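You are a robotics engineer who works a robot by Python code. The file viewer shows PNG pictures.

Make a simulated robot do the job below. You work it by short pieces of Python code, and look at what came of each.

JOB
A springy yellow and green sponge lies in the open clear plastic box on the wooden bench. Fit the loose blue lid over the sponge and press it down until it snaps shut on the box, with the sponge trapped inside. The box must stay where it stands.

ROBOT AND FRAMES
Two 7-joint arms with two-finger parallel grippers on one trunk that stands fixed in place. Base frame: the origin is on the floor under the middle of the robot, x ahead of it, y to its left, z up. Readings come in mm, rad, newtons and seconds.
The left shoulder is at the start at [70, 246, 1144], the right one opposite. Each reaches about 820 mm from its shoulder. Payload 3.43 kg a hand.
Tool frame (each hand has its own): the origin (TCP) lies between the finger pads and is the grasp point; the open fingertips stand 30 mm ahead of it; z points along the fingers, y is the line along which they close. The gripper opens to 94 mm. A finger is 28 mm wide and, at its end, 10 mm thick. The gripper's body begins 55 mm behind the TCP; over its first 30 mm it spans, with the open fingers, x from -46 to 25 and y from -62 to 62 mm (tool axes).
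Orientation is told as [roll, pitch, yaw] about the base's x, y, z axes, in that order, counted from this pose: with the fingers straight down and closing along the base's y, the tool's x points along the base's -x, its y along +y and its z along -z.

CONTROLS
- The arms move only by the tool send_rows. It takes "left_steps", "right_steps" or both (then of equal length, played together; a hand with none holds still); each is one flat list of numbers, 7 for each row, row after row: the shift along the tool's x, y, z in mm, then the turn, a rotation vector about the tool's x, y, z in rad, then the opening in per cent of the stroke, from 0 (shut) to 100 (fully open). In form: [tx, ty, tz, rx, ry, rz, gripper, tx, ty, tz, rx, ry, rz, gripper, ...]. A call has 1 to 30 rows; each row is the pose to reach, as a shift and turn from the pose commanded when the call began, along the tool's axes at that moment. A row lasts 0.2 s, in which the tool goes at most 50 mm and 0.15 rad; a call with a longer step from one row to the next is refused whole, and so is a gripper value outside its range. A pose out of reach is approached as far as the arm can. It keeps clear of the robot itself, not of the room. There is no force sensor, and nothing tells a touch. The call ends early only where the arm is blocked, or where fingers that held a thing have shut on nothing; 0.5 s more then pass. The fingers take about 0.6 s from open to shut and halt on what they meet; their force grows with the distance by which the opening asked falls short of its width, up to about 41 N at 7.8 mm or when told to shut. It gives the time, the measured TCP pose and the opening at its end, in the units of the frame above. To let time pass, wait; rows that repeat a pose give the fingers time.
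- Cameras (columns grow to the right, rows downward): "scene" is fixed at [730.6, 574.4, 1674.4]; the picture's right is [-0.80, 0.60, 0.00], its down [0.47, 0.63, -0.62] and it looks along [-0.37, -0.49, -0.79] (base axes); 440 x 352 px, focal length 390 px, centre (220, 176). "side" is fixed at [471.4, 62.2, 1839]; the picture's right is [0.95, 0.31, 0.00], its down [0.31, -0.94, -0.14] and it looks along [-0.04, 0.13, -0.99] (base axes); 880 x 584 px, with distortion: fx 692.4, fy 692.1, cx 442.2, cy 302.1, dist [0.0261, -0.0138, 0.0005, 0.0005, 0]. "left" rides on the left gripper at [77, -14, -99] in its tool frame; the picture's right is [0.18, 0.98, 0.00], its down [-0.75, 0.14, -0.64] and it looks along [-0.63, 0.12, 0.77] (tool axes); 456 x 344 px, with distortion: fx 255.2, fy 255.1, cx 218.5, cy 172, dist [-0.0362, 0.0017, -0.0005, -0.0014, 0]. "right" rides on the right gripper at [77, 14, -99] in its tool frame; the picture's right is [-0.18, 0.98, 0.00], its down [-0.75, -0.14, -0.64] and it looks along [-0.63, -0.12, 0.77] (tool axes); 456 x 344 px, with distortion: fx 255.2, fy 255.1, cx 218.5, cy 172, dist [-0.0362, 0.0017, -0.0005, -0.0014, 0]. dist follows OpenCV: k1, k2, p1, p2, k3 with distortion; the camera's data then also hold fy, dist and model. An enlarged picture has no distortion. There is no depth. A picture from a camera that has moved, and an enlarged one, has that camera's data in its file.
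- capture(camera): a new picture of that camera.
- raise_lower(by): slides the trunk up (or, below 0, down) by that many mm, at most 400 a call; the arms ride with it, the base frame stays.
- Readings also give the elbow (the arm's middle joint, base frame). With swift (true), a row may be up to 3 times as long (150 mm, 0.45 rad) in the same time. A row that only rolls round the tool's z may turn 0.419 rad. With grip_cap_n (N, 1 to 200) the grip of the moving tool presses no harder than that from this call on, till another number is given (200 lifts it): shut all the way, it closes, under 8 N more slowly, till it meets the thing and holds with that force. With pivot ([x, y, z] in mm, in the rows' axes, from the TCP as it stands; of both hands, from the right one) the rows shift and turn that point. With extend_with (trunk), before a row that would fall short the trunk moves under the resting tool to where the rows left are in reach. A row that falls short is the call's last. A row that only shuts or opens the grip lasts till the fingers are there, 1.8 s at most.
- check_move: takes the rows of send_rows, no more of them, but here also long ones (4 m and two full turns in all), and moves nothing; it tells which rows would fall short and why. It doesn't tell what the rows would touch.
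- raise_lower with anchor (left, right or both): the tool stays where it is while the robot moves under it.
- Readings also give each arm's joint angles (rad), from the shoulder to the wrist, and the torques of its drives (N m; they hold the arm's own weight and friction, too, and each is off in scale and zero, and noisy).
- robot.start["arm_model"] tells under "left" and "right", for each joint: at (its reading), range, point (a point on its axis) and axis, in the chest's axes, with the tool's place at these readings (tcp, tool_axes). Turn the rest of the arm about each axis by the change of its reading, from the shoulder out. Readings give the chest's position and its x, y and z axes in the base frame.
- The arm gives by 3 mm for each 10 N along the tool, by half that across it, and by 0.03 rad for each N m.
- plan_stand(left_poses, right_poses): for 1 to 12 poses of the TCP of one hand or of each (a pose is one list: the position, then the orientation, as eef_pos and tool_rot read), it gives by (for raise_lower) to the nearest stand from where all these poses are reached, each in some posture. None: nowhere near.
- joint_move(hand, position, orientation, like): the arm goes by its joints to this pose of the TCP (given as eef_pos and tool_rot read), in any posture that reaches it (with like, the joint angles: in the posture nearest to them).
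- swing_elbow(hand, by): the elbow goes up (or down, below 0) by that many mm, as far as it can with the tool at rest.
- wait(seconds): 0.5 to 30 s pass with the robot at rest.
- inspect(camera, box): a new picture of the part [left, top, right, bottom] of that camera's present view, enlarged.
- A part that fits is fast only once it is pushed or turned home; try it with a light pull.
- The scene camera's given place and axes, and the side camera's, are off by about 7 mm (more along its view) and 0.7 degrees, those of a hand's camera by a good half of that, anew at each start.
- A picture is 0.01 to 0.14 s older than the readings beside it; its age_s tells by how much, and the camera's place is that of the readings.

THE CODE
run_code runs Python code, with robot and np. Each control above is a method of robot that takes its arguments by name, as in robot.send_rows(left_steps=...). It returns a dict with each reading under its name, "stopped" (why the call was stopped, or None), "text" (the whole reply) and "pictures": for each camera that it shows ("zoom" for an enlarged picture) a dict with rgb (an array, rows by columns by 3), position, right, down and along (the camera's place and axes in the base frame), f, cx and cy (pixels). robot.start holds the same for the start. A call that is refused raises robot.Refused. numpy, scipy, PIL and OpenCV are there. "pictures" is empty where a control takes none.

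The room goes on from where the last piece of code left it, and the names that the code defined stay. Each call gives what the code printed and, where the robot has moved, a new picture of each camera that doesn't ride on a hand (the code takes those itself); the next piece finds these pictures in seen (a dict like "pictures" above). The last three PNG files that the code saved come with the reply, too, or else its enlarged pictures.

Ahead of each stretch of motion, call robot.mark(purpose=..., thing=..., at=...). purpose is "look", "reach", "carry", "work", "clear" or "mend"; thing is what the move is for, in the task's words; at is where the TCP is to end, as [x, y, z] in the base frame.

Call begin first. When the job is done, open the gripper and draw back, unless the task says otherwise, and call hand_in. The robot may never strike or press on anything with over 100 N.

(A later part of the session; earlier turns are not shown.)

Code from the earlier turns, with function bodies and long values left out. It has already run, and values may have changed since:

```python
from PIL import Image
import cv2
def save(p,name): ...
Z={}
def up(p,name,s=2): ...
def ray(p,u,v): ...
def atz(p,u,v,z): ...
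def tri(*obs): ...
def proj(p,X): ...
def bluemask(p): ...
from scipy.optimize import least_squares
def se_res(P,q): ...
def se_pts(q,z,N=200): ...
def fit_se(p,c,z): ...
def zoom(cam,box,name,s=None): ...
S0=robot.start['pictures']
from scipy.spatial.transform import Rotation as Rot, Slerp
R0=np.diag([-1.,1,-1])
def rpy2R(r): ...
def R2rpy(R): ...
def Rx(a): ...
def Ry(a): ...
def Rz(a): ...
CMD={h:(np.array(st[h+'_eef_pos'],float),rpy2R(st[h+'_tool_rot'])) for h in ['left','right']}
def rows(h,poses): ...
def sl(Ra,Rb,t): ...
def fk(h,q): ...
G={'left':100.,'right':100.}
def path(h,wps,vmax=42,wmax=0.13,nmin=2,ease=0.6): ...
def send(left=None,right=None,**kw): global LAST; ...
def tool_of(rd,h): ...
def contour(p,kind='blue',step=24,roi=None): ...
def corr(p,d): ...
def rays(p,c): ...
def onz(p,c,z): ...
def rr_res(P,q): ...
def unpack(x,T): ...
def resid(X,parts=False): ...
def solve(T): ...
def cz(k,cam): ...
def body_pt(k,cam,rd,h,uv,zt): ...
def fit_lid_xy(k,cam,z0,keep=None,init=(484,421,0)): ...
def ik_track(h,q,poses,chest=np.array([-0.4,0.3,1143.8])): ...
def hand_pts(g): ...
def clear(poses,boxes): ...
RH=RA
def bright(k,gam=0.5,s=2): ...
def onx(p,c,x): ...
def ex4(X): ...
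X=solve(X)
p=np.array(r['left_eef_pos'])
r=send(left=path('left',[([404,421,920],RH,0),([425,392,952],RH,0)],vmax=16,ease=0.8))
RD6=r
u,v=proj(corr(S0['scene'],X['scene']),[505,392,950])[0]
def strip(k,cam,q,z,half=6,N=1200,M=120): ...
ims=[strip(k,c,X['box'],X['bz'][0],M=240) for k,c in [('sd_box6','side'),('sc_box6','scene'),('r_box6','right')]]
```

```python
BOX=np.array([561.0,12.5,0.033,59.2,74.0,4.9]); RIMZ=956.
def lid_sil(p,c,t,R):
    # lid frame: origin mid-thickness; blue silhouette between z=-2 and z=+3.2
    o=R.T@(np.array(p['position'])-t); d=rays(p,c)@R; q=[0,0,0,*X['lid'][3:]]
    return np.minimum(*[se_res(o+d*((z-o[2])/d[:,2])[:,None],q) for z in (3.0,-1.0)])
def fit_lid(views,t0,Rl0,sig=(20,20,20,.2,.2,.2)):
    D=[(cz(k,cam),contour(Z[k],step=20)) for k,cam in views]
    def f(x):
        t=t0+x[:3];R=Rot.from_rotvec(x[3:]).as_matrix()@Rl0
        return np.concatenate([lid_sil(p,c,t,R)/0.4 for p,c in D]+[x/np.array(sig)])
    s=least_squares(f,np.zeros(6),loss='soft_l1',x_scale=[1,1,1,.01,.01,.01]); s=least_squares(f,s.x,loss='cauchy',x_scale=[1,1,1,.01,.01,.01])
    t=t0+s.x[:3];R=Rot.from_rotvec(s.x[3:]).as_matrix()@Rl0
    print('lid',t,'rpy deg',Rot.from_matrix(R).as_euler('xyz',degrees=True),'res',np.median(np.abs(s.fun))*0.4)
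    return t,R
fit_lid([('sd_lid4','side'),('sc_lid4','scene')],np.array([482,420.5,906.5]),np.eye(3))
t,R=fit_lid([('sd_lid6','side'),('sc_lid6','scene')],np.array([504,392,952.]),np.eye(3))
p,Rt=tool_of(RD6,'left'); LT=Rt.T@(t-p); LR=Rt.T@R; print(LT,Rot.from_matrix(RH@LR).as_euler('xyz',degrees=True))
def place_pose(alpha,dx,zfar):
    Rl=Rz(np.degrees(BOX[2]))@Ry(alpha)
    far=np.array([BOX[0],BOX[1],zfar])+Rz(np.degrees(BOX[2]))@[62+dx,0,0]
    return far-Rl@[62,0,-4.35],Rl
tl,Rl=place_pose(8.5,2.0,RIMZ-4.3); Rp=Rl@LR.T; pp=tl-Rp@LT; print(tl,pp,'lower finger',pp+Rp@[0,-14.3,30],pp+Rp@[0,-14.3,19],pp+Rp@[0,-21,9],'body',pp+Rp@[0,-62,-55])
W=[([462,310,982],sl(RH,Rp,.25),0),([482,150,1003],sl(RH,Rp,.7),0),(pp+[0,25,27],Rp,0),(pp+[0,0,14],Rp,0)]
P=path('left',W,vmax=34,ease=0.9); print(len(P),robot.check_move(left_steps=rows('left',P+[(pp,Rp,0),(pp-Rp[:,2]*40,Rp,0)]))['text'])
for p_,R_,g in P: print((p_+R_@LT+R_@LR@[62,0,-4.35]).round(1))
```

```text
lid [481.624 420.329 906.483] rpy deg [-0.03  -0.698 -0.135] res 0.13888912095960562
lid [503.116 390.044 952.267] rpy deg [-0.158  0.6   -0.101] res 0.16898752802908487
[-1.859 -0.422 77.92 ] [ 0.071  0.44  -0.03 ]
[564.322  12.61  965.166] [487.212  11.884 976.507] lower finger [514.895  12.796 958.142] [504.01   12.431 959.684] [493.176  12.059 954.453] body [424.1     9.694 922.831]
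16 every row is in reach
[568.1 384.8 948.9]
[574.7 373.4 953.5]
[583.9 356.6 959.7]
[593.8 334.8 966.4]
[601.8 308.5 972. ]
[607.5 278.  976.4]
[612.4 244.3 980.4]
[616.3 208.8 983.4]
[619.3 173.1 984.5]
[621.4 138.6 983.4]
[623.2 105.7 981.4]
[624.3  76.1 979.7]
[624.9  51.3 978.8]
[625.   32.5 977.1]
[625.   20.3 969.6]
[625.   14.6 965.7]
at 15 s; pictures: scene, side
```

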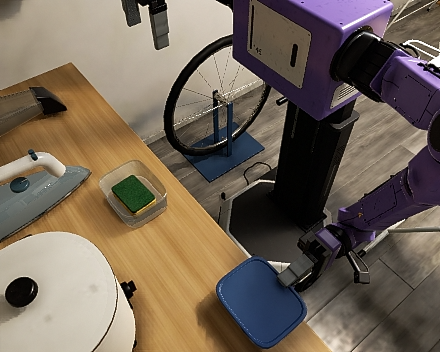

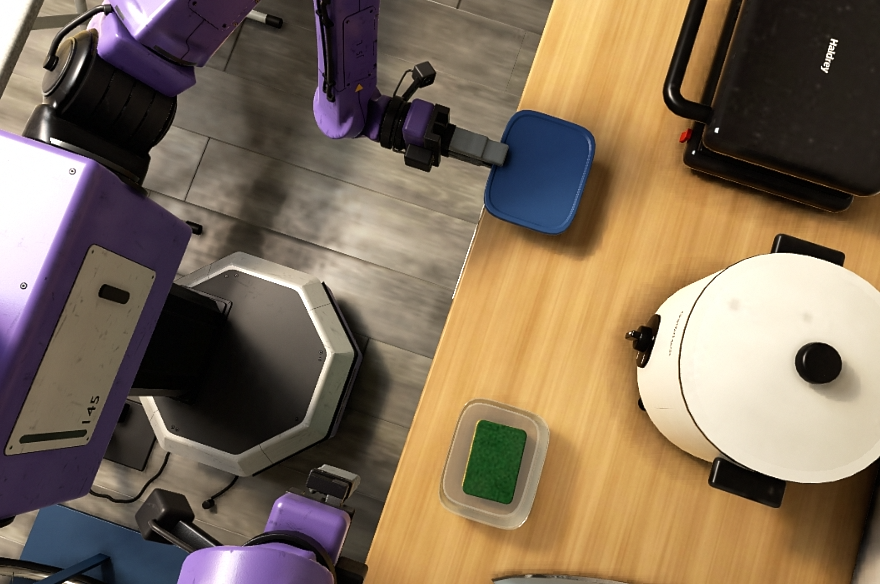

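```python
robot.mark(purpose='carry',thing='blue lid',at=[float(v) for v in pp.round(1)])
r=send(left=P); RD7=r
def look(n,left=True):
    if left: zoom('left',[60,0,340,210],'l_b%s'%n); bright('l_b%s'%n,0.7)
    zoom('side',[420,388,572,544],'sd_b%s'%n); zoom('scene',[88,146,180,232],'sc_b%s'%n)
zoom('right',[225,55,335,150],'r_b7')
look(7)
```

```text
left 16 rows; aim [487.212  11.884 990.507] at [485.2, 13.5, 991.6] rot err [-0.003  0.002 -0.003]
None
time: 18.8
left_eef_pos: [485.2, 13.5, 991.6]
left_tool_rot: [1.428, -0.004, -1.54]
left_gripper_width: 8.5
left_joint angles: [2.128, -0.183, 0.698, 2.087, -0.068, 1.963, -2.681]
left_joint torques: [12.92, 2.82, 3.32, -2.19, -0.84, 0.07, 0.2]
left_elbow: [322.5, 178.2, 1309.8]
right_eef_pos: [416.4, -73.4, 1273.1]
right_tool_rot: [0.0, -0.001, 0.001]
right_gripper_width: 94.0
right_joint angles: [2.15, 0.487, 1.7, 1.59, 1.136, 2.503, -2.889]
right_joint torques: [15.61, 1.05, 9.3, -3.53, 0.17, -0.05, 0.25]
right_elbow: [293.1, -354.0, 1331.7]
left joints allow a turn about the tool's z of: [0.349, -6.283]
trunk travel left (down, up): [-759.0, 81.0]
chest position: [0.2, 0.9, 1179.4]
chest axes: [[1.0, 0.0, -0.0001], [0.0, 1.0, -0.0001], [0.0001, 0.0001, 1.0]]
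at 19 s; pictures: scene, side, l_b7.png, sd_b7.png, sc_b7.png
```

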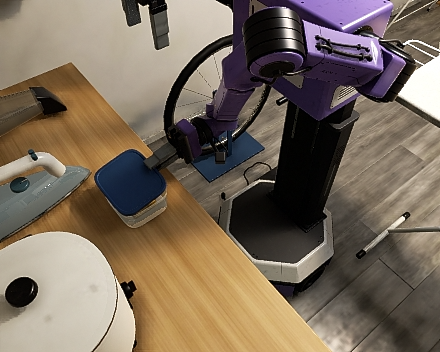

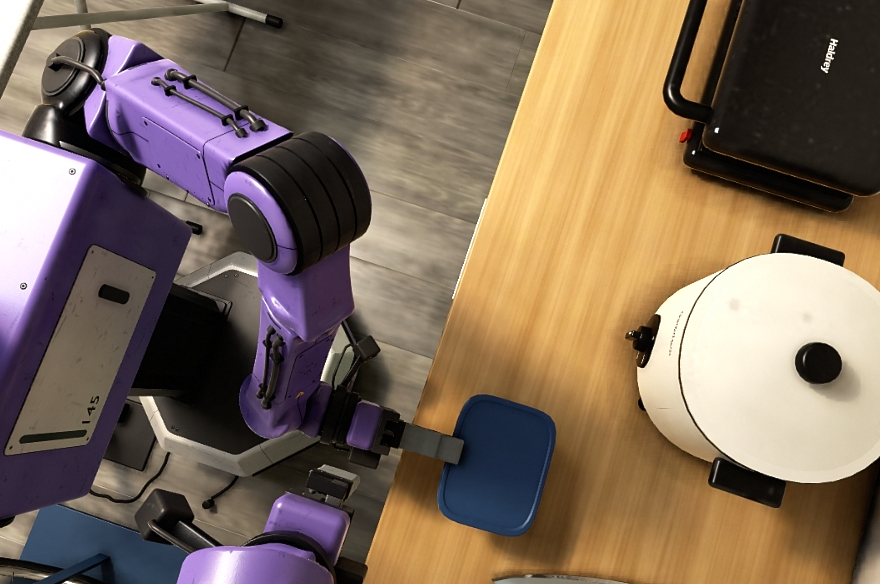

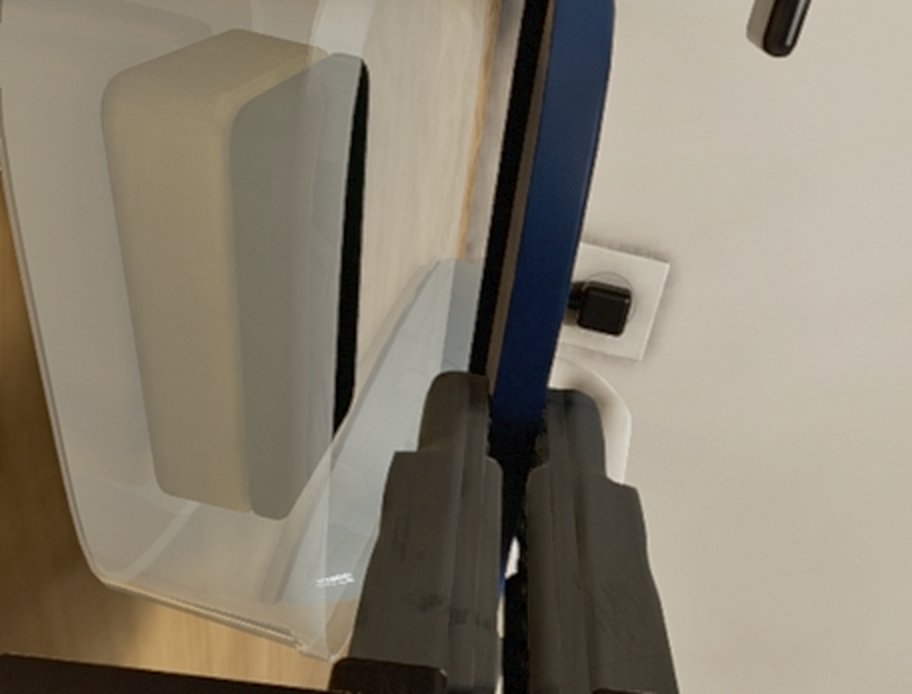

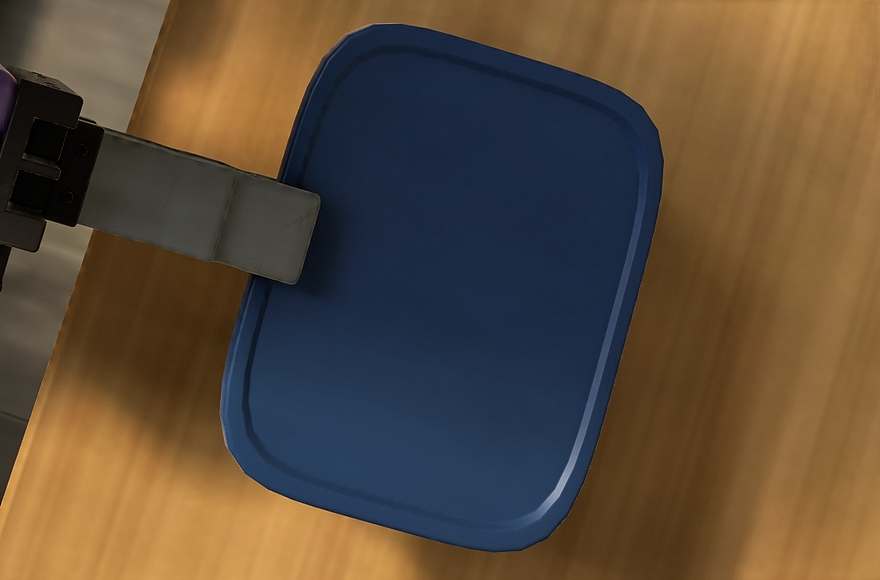

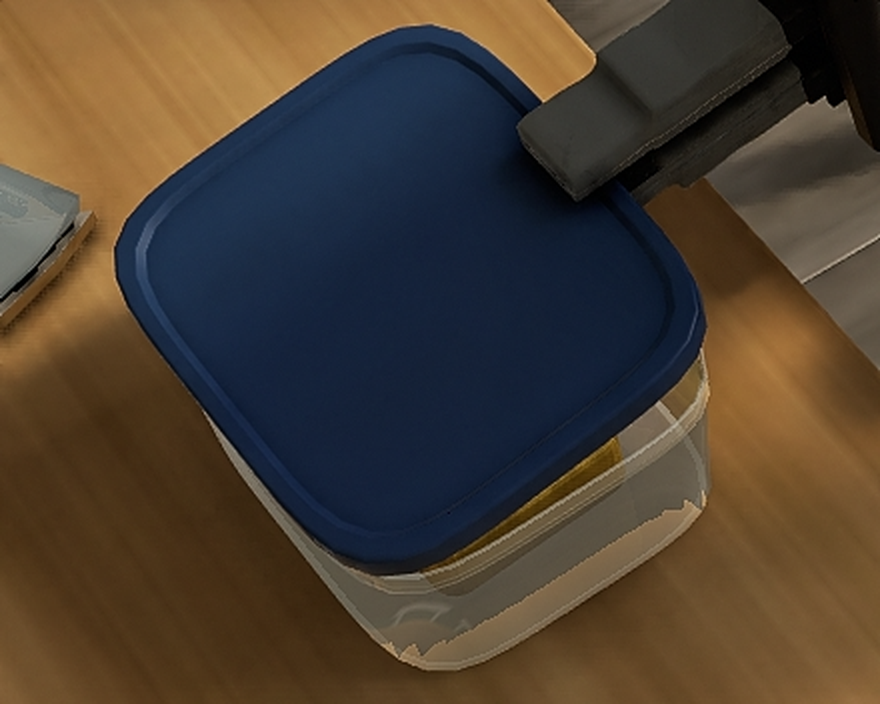

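```python
def lid_sil(p,c,t,R):
    o=R.T@(np.array(p['position'])-t); d=rays(p,c)@R; q=[0,0,0,*X['lid'][3:]]
    return np.minimum(*[se_res(o+d*((z-o[2])/d[:,2])[:,None],q) for z in (3.0,-3.5)])
p,Rt=tool_of(RD7,'left'); print('kin',p+Rt@LT,Rot.from_matrix(Rt@LR).as_euler('xyz',degrees=True))
t,R=fit_lid([('sd_b7','side'),('sc_b7','scene'),('r_b7','right')],p+Rt@LT,Rt@LR)
t1,R1=fit_lid([('sd_b7','side')],p+Rt@LT,Rt@LR,sig=(20,20,.1,.001,.001,.2))
def overlay(k,cam,curves,s=2,gam=0.7):
    a=(255*(np.asarray(Z[k]['rgb'])/255.)**gam).astype(np.uint8); a=cv2.resize(a,None,fx=s,fy=s,interpolation=cv2.INTER_CUBIC)
    for P,col in curves:
        for u,v in proj(cz(k,cam),P)*s:
            if abs(u)<5000 and abs(v)<5000: cv2.circle(a,(int(u),int(v)),1,col,-1)
    Image.fromarray(a).save(k+'_o.png')
def lidcurve(t,R,z): return se_pts([0,0,0,*X['lid'][3:]],z,120)@R.T+t
cur=[(se_pts(BOX,RIMZ,120),(255,0,0)),(lidcurve(t,R,-4.35),(0,255,0)),(lidcurve(t,R,3.5),(255,255,0))]
overlay('l_b7','left',cur); overlay('r_b7','right',cur); overlay('sc_b7','scene',cur)
```

```text
kin [562.289  13.968 980.101] [-0.165  8.622  1.7  ]
lid [562.884  13.247 979.355] rpy deg [-0.16   8.728  1.677] res 0.39040357487401683
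lid [562.81   13.403 983.167] rpy deg [-0.68  10.547  1.484] res 0.11875152806762075
at 19 s; pictures: l_b7_o.png, r_b7_o.png, sc_b7_o.png
```

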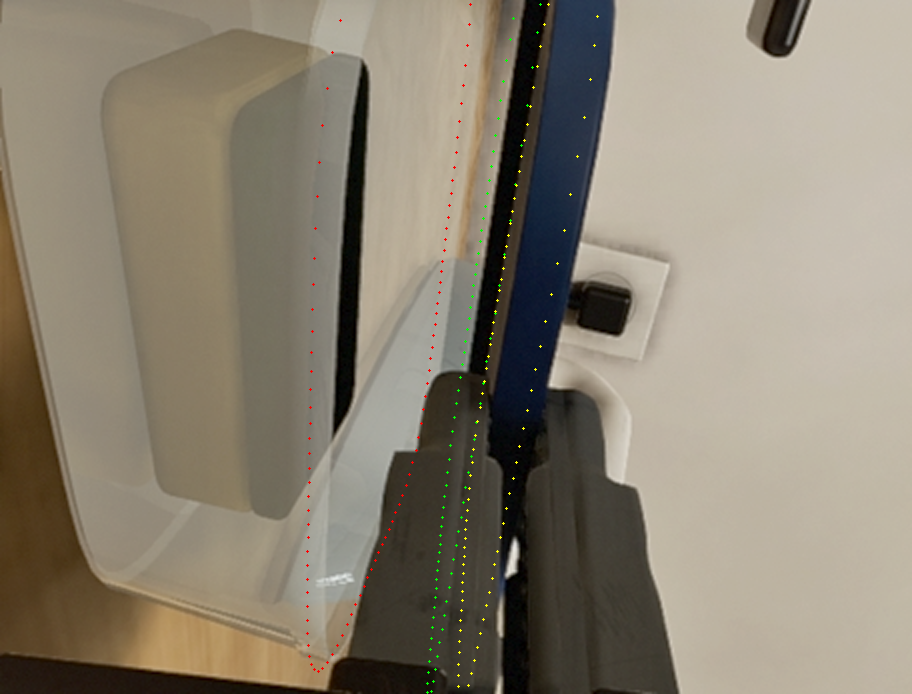

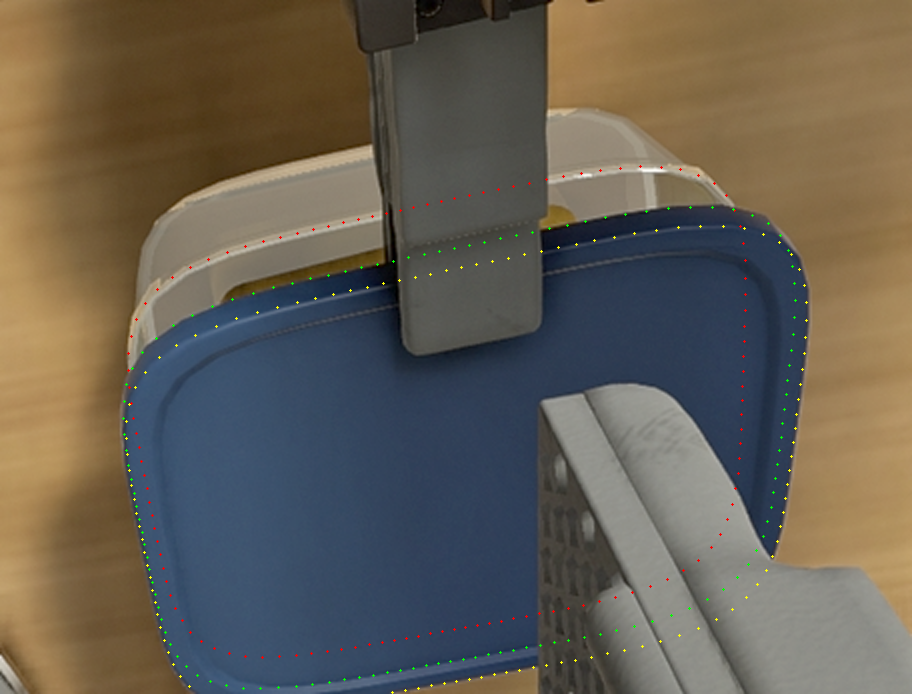

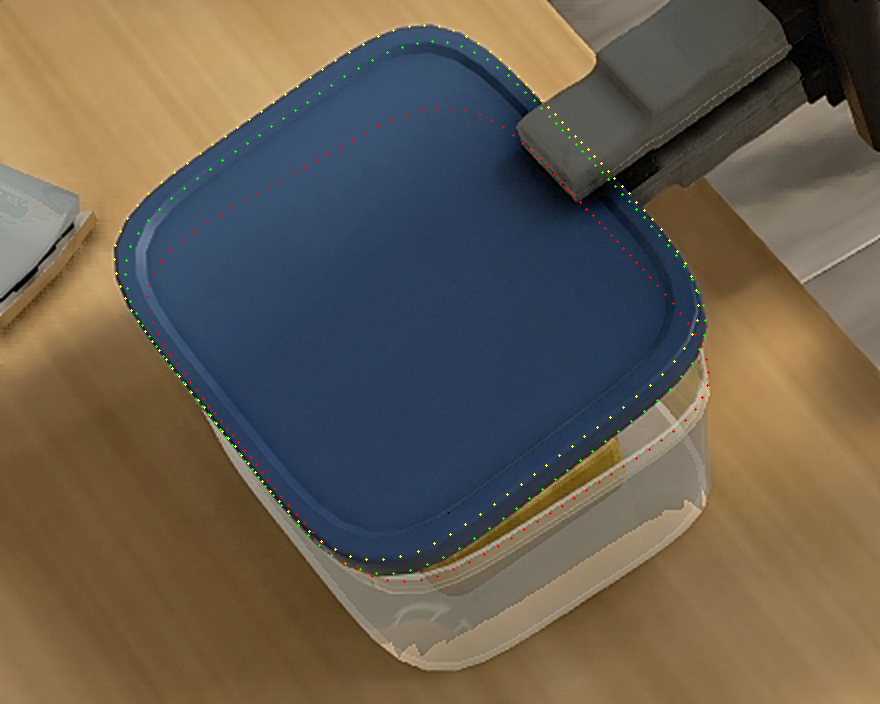

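```python
zoom('left',[150,0,270,90],'l_z1'); zoom('left',[135,125,255,215],'l_z2'); zoom('left',[150,55,270,145],'l_z3')
for k in ['l_z1','l_z3','l_z2']: overlay(k,'left',cur,gam=1.0)
print(cz('l_z1','left')['position'])
```

```text
[380.703  90.699 994.873]
at 19 s; pictures: l_z1_o.png, l_z3_o.png, l_z2_o.png
```

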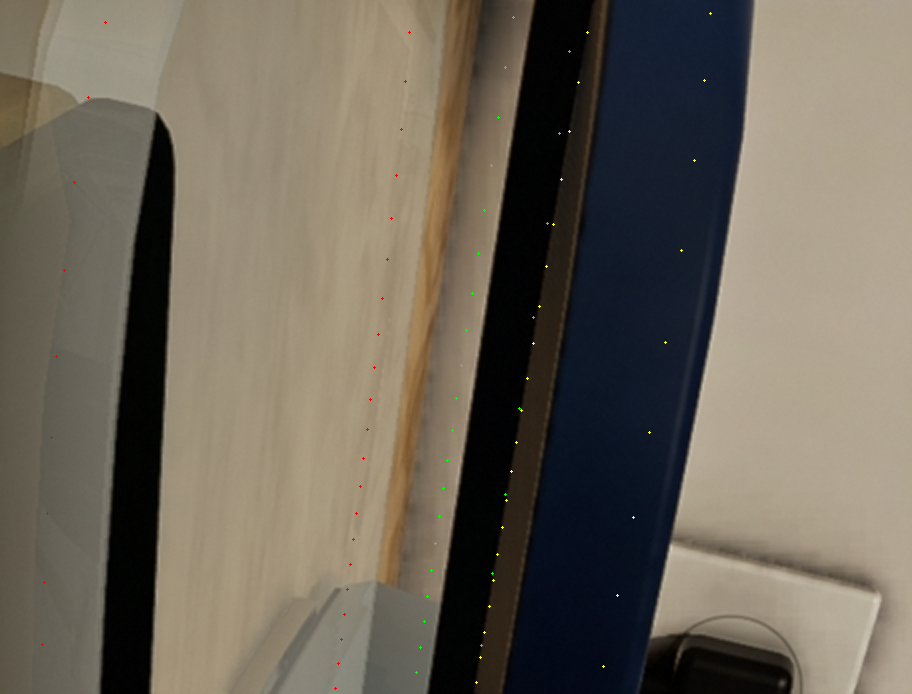

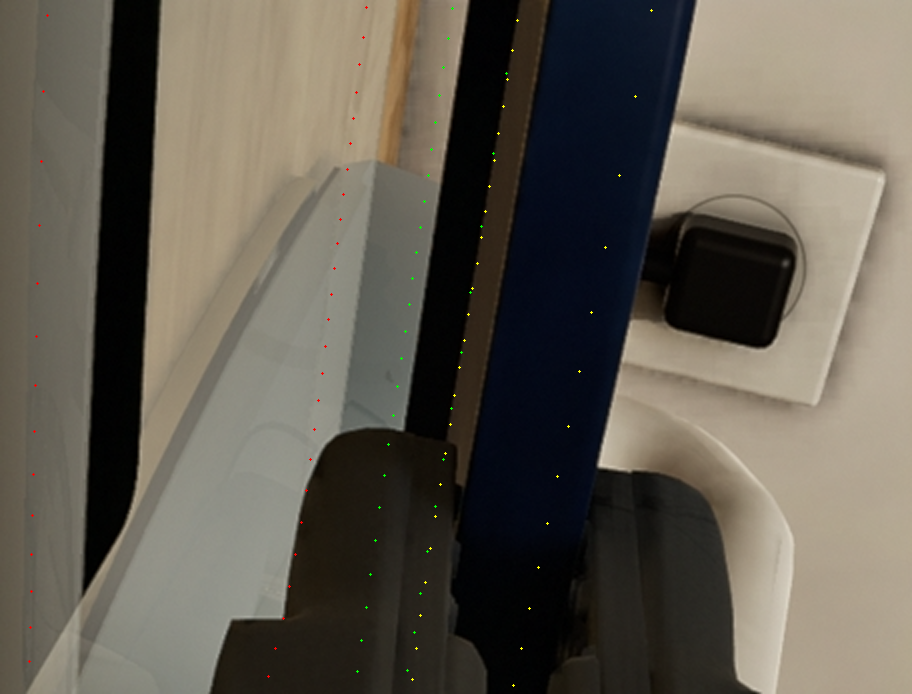

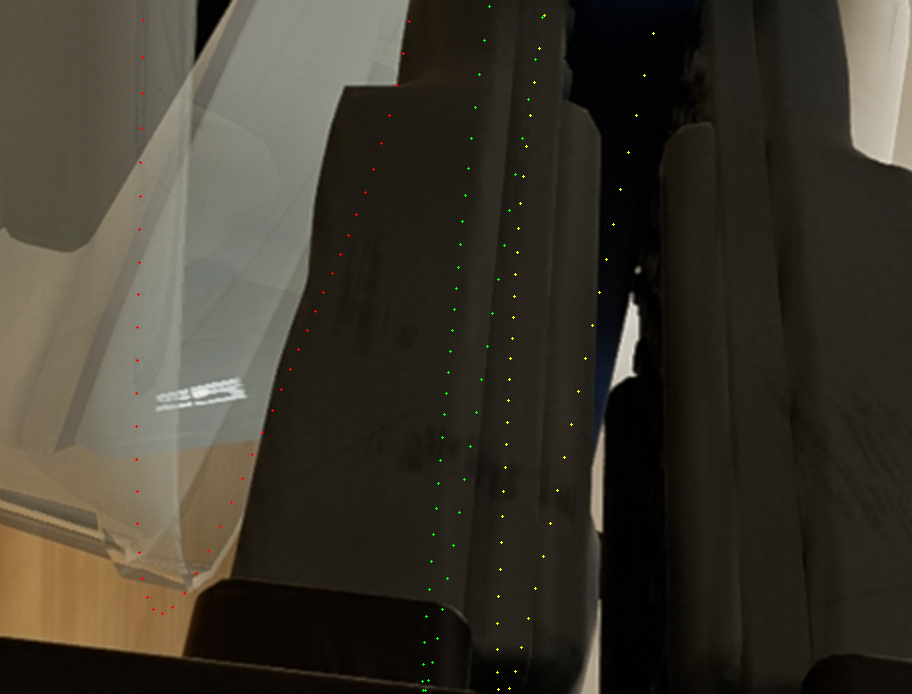

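```python
def shift(h,d,rz=0,ry=0,about=None):
    p,R=CMD[h]; Q=Rz(rz)@Ry(ry); c=p if about is None else np.array(about,float)
    return c+Q@(p-c)+d,Q@R
p8,R8=shift('left',[1.3,-0.6,-7.5],rz=0.25,about=t)
r=send(left=path('left',[(p8,R8,0)],vmax=4,ease=0.6)); RD8=r
zoom('right',[225,55,335,150],'r_b8'); look(8,False); zoom('left',[150,0,270,90],'l_z8')
p,Rt=tool_of(r,'left'); print('kin',p+Rt@LT,Rot.from_matrix(Rt@LR).as_euler('xyz',degrees=True))
t,R=fit_lid([('sd_b8','side'),('sc_b8','scene'),('r_b8','right')],p+Rt@LT,Rt@LR)
```

```text
left 2 rows; aim [488.518  10.954 983.007] at [487.4, 10.9, 984.4] rot err [-0.004  0.003  0.002]
None
time: 19.6
left_eef_pos: [487.4, 10.9, 984.4]
left_tool_rot: [1.427, -0.005, -1.531]
left_gripper_width: 8.5
left_joint angles: [2.105, -0.201, 0.688, 2.061, -0.066, 1.965, -2.676]
left_joint torques: [12.54, 1.77, 3.56, -2.84, -0.67, 0.17, 0.12]
left_elbow: [323.4, 170.2, 1301.4]
right_eef_pos: [416.6, -73.7, 1273.0]
right_tool_rot: [0.0, -0.001, 0.001]
right_gripper_width: 94.0
right_joint angles: [2.15, 0.487, 1.7, 1.59, 1.136, 2.503, -2.889]
right_joint torques: [16.33, 0.37, 9.01, -4.09, 0.18, -0.01, 0.23]
right_elbow: [293.1, -354.0, 1331.7]
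left joints allow a turn about the tool's z of: [0.349, -6.283]
trunk travel left (down, up): [-759.0, 81.0]
chest position: [0.4, 0.6, 1179.4]
chest axes: [[1.0, 0.0, -0.0002], [0.0, 1.0, 0.0001], [0.0002, -0.0001, 1.0]]
kin [564.47   12.05  972.826] [-0.223  8.679  2.206]
lid [565.181  11.821 971.579] rpy deg [-0.195  8.644  1.93 ] res 0.4171479015565789
at 20 s; pictures: scene, side, sd_b8.png, sc_b8.png, l_z8.png
```

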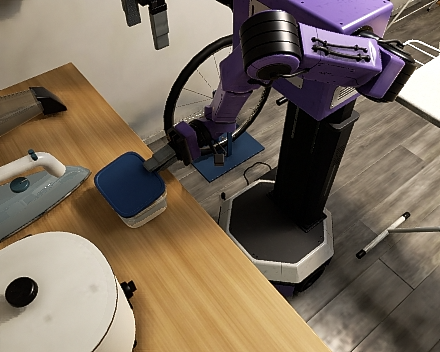

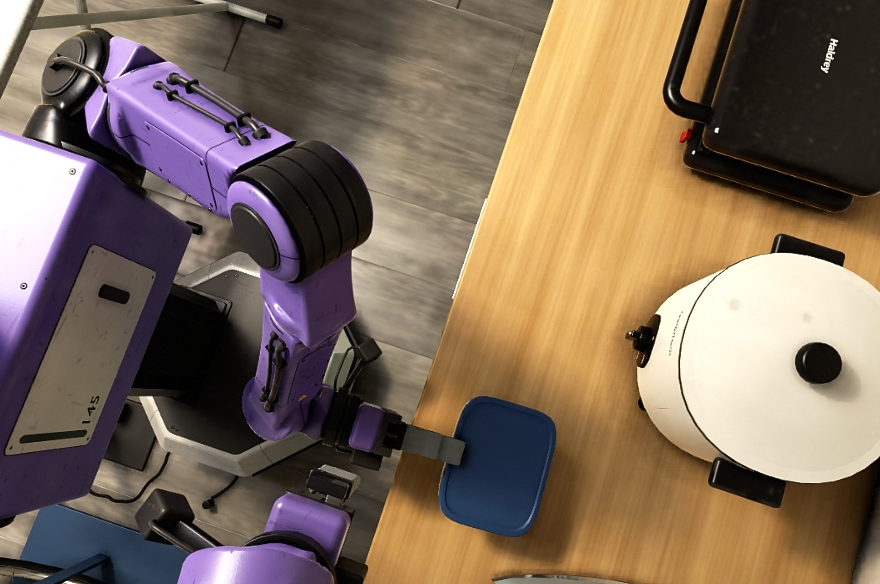

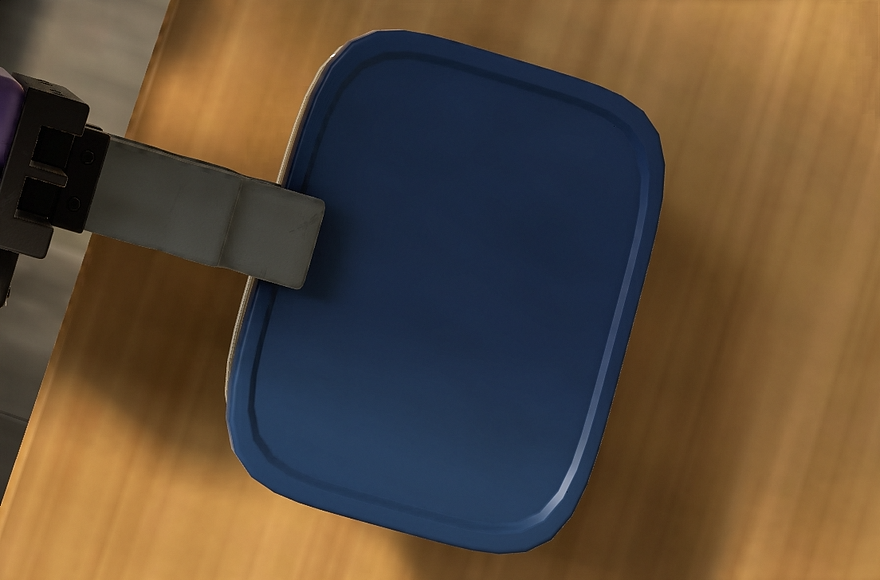

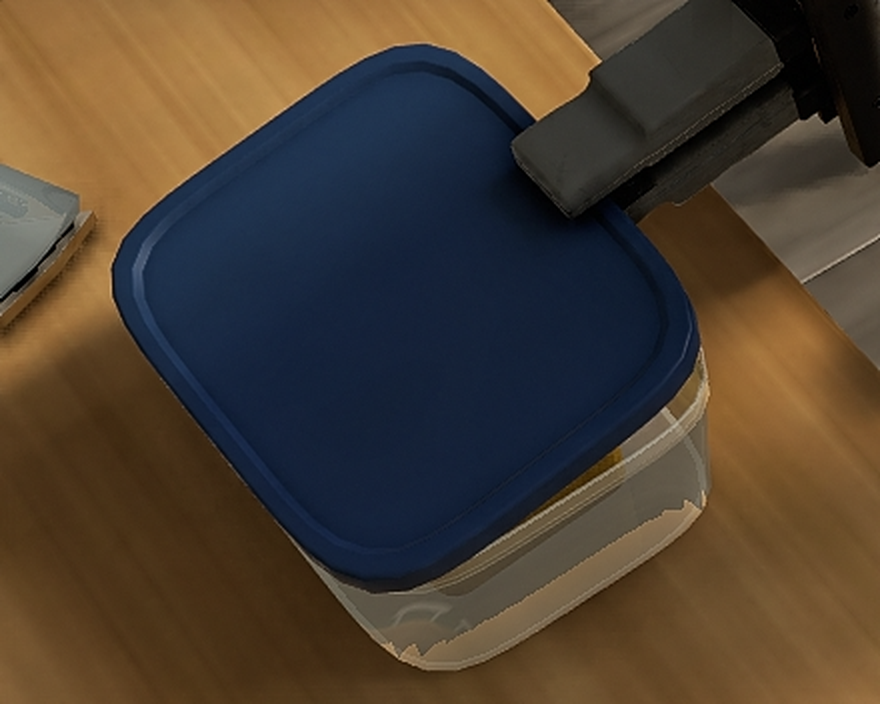

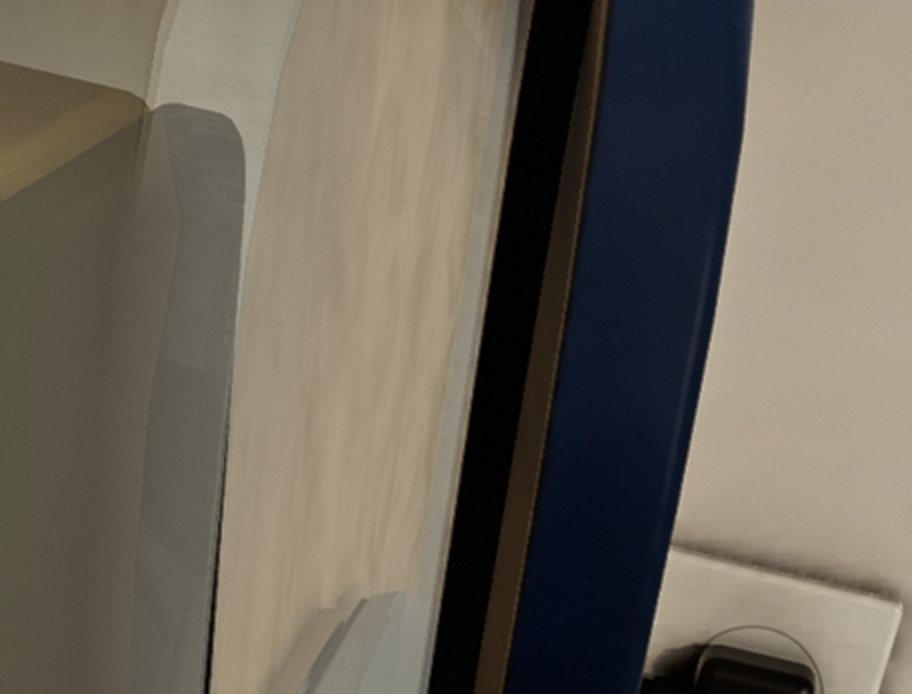

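```python
p9,R9=shift('left',[-0.2,0.9,-4.7])
r=send(left=path('left',[(p9,R9,0)],vmax=2.5,ease=0.6)); RD9=r
zoom('right',[225,55,335,150],'r_b9'); look(9,False); zoom('left',[150,0,330,135],'l_z9')
p,Rt=tool_of(r,'left'); print('kin',p+Rt@LT,Rot.from_matrix(Rt@LR).as_euler('xyz',degrees=True))
t,R=fit_lid([('sd_b9','side'),('sc_b9','scene'),('r_b9','right')],p+Rt@LT,Rt@LR)
```

```text
left 2 rows; aim [488.318  11.854 978.307] at [486.6, 12.7, 981.1] rot err [-0.004  0.003  0.004]
None
time: 20.3
left_eef_pos: [486.6, 12.7, 981.1]
left_tool_rot: [1.427, -0.005, -1.529]
left_gripper_width: 8.5
left_joint angles: [2.1, -0.208, 0.681, 2.059, -0.068, 1.97, -2.67]
left_joint torques: [12.53, 1.77, 3.04, -2.96, -0.73, 0.18, 0.21]
left_elbow: [324.3, 169.4, 1299.6]
right_eef_pos: [416.5, -73.7, 1273.0]
right_tool_rot: [0.0, -0.001, 0.001]
right_gripper_width: 94.0
right_joint angles: [2.15, 0.487, 1.7, 1.59, 1.136, 2.503, -2.889]
right_joint torques: [16.24, 0.55, 9.25, -4.04, 0.17, 0.01, 0.24]
right_elbow: [293.1, -354.0, 1331.7]
left joints allow a turn about the tool's z of: [0.349, -6.283]
trunk travel left (down, up): [-759.0, 81.0]
chest position: [0.3, 0.7, 1179.4]
chest axes: [[1.0, 0.0, -0.0002], [0.0, 1.0, 0.0001], [0.0002, -0.0001, 1.0]]
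kin [563.668  14.004 969.526] [-0.223  8.679  2.321]
lid [564.241  12.684 968.448] rpy deg [-0.262  8.649  2.091] res 0.40902808794129
at 20 s; pictures: scene, side, sd_b9.png, sc_b9.png, l_z9.png
```

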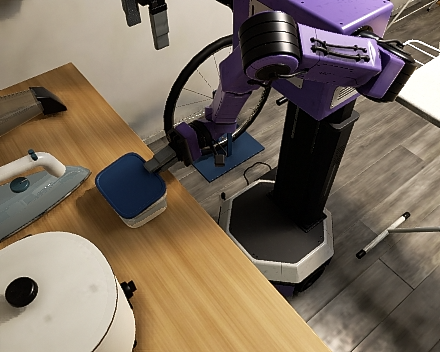

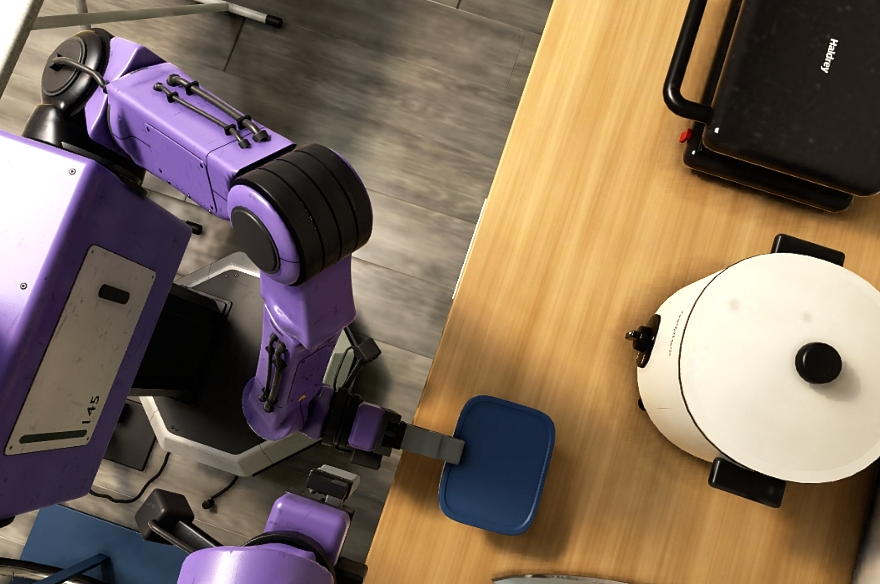

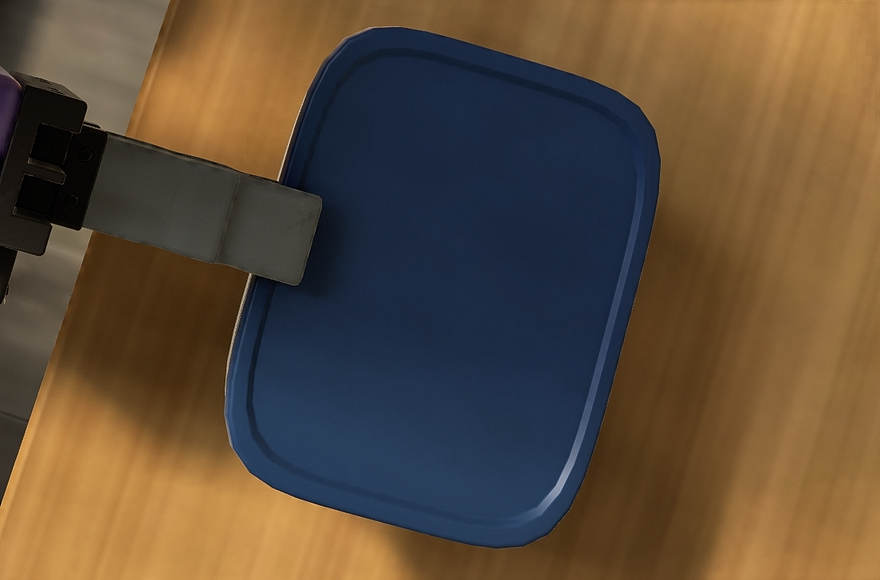

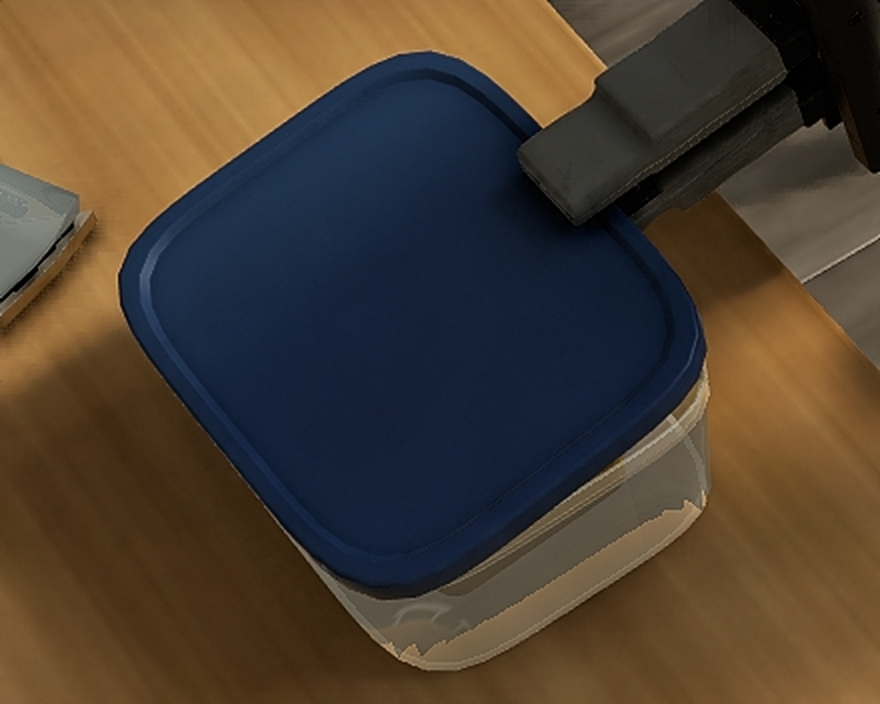

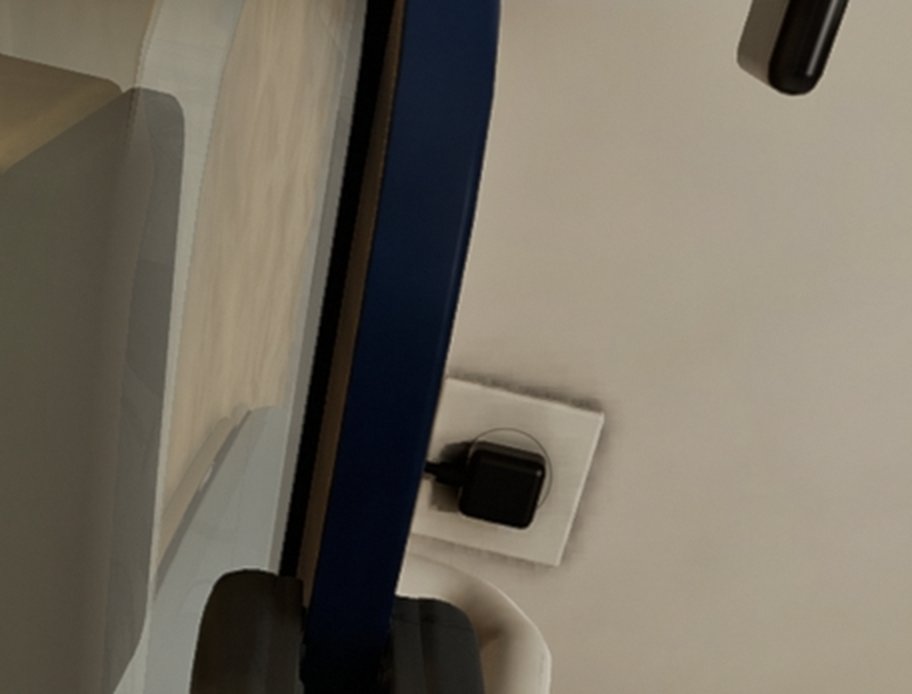

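```python
pc,Rc=CMD['left']; pe=pc-Rc[:,2]*24+[0,0,-1]
robot.mark(purpose='clear',thing='blue lid',at=[float(v) for v in pe.round(1)])
P=[(pc,Rc,16)]; G['left']=16
P+=path('left',[(pe,Rc,16)],vmax=4.5,ease=0.5)
r=send(left=P); RD10=r
zoom('right',[225,55,335,150],'r_b10'); look(10)
t,R=fit_lid([('sd_b10','side'),('sc_b10','scene'),('r_b10','right')],np.array([561,12.5,958.]),Rz(1.9))
```

```text
left 7 rows; aim [464.573  10.953 980.672] at [464.4, 11.1, 981.8] rot err [-0.004  0.003  0.004]
None
time: 22.3
left_eef_pos: [464.4, 11.1, 981.8]
left_tool_rot: [1.427, -0.005, -1.529]
left_gripper_width: 15.7
left_joint angles: [2.128, -0.246, 0.703, 2.114, -0.049, 2.032, -2.663]
left_joint torques: [12.66, 2.84, 3.46, -2.25, -0.59, 0.22, 0.13]
left_elbow: [318.8, 157.0, 1306.0]
right_eef_pos: [416.4, -73.6, 1273.0]
right_tool_rot: [0.0, -0.001, 0.001]
right_gripper_width: 94.0
right_joint angles: [2.15, 0.487, 1.7, 1.59, 1.136, 2.503, -2.889]
right_joint torques: [16.08, 0.52, 9.21, -3.93, 0.17, -0.03, 0.2]
right_elbow: [293.1, -354.0, 1331.7]
left joints allow a turn about the tool's z of: [0.349, -6.283]
trunk travel left (down, up): [-759.0, 81.0]
chest position: [0.2, 0.7, 1179.4]
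chest axes: [[1.0, 0.0, -0.0001], [0.0, 1.0, 0.0001], [0.0001, -0.0001, 1.0]]
lid [561.045  12.606 957.069] rpy deg [-0.034 -0.445  1.705] res 0.3505634549195512
at 22 s; pictures: scene, side, l_b10.png, sd_b10.png, sc_b10.png
```

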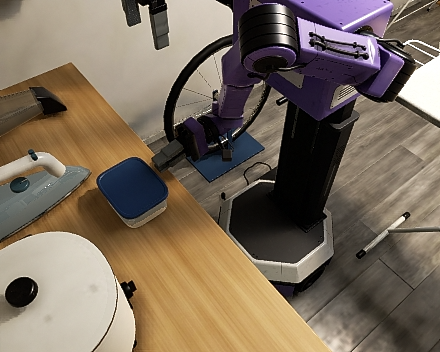

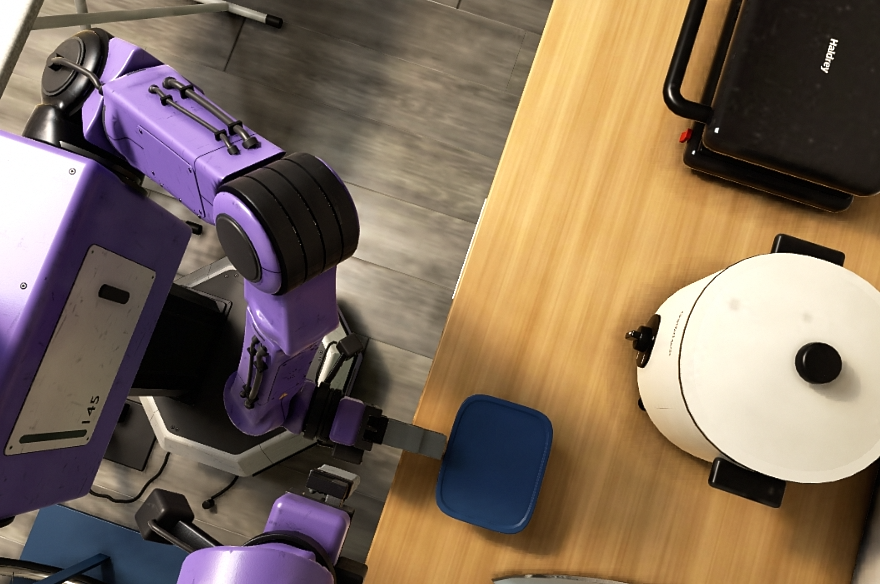

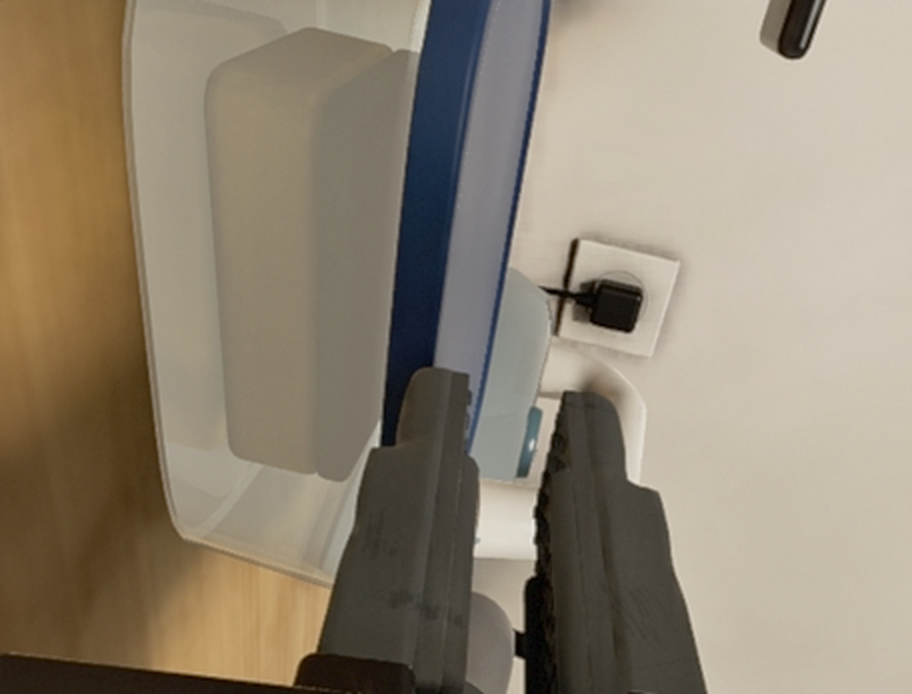

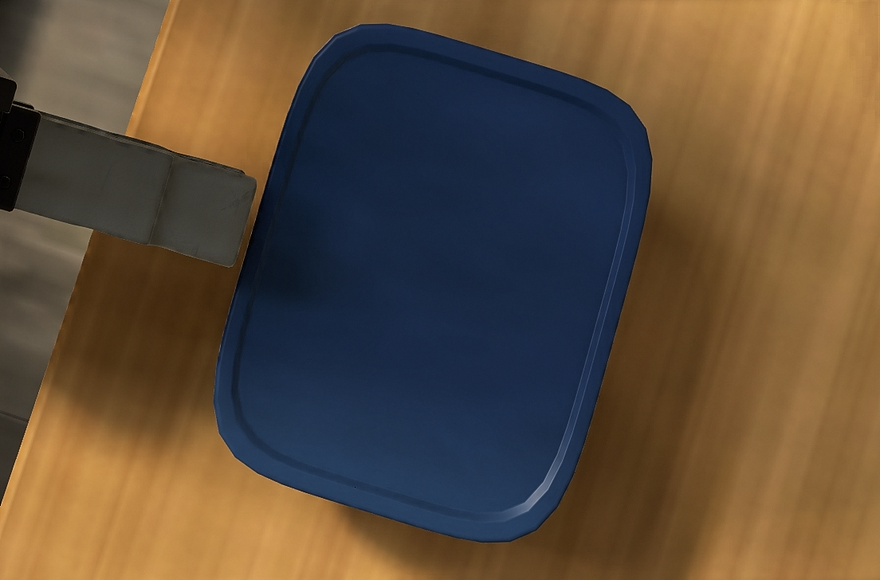

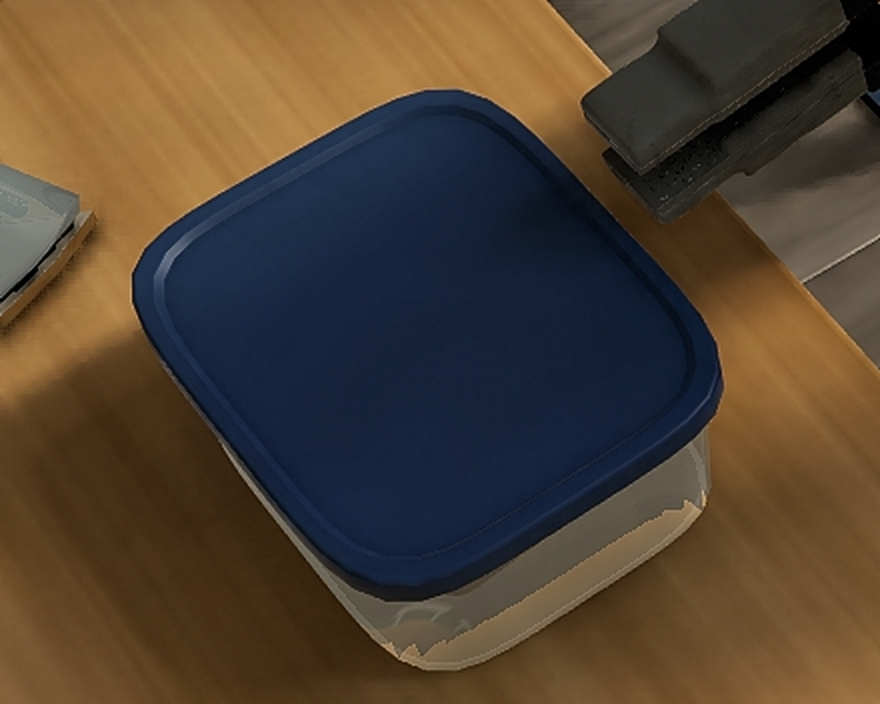

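```python
zoom('left',[160,20,240,80],'l_ref')
Rr=Rz(1.9)@R0
P=path('right',[([548,5,1070],Rr,10),([561,12.6,1020],Rr,0),([561,12.6,999],Rr,0)],vmax=40,ease=0.9)
print(len(P),robot.check_move(right_steps=rows('right',P+[([561,12.6,972],Rr,0)]))['text'])
robot.mark(purpose='reach',thing='blue lid',at=[561,12.6,999])
r=send(right=P); RD11=r
err=np.array(r['right_eef_pos'])-CMD['right'][0]
if r['stopped'] is None and np.abs(err).max()<4:
    robot.mark(purpose='work',thing='blue lid',at=[561,12.6,990])
    r=send(right=path('right',[(np.array([561,12.6,982.5-err[2]]),Rr,0)],vmax=3.5,ease=0.5)); RD12=r
    zoom('left',[160,20,240,80],'l_pr1'); zoom('left',[60,0,340,210],'l_b12')
```

```text
11 every row is in reach
right 11 rows; aim [561.   12.6 999. ] at [560.3, 13.1, 997.8] rot err [-0.     0.005 -0.004]
None
time: 25.1
left_eef_pos: [464.4, 11.2, 981.9]
left_tool_rot: [1.427, -0.005, -1.529]
left_gripper_width: 15.7
left_joint angles: [2.129, -0.244, 0.703, 2.114, -0.049, 2.032, -2.663]
left_joint torques: [12.04, 2.26, 3.34, -2.22, -0.71, 0.13, 0.21]
left_elbow: [318.8, 157.0, 1306.0]
right_eef_pos: [560.3, 13.1, 997.8]
right_tool_rot: [0.0, 0.005, 0.029]
right_gripper_width: 0.0
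right_joint angles: [1.641, 0.138, 1.497, 1.159, 1.066, 1.869, -2.751]
right_joint torques: [21.62, 0.75, 10.3, 0.52, 0.14, -0.12, 0.24]
right_elbow: [357.3, -258.2, 1196.6]
right joints allow a turn about the tool's z of: [6.283, -0.175]
trunk travel left (down, up): [-759.0, 81.0]
chest position: [0.5, -1.1, 1177.7]
chest axes: [[1.0, 0.0, -0.0002], [0.0, 1.0, 0.0], [0.0002, 0.0, 1.0]]
right 5 rows; aim [561.   12.6 983.7] at [561.9, 10.9, 991.4] rot err [ 0.006 -0.002 -0.002]
None
time: 26.3
left_eef_pos: [462.6, 10.0, 983.4]
left_tool_rot: [1.429, -0.005, -1.529]
left_gripper_width: 15.7
left_joint angles: [2.128, -0.246, 0.703, 2.114, -0.049, 2.032, -2.663]
left_joint torques: [12.04, 2.26, 3.08, -2.35, -0.7, 0.14, 0.24]
left_elbow: [318.8, 157.0, 1306.0]
right_eef_pos: [561.9, 10.9, 991.4]
right_tool_rot: [0.006, -0.002, 0.031]
right_gripper_width: 0.0
right_joint angles: [1.625, 0.138, 1.496, 1.157, 1.063, 1.85, -2.742]
right_joint torques: [12.28, -0.15, 4.53, 0.54, 0.19, -0.23, 0.18]
right_elbow: [361.0, -255.4, 1193.1]
right joints allow a turn about the tool's z of: [6.283, -0.175]
trunk travel left (down, up): [-759.0, 81.0]
chest position: [-3.1, -0.2, 1179.8]
chest axes: [[1.0, -0.0001, 0.0017], [0.0001, 1.0, 0.0002], [-0.0017, -0.0002, 1.0]]
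at 26 s; pictures: scene, side, l_ref.png, l_pr1.png, l_b12.png
```

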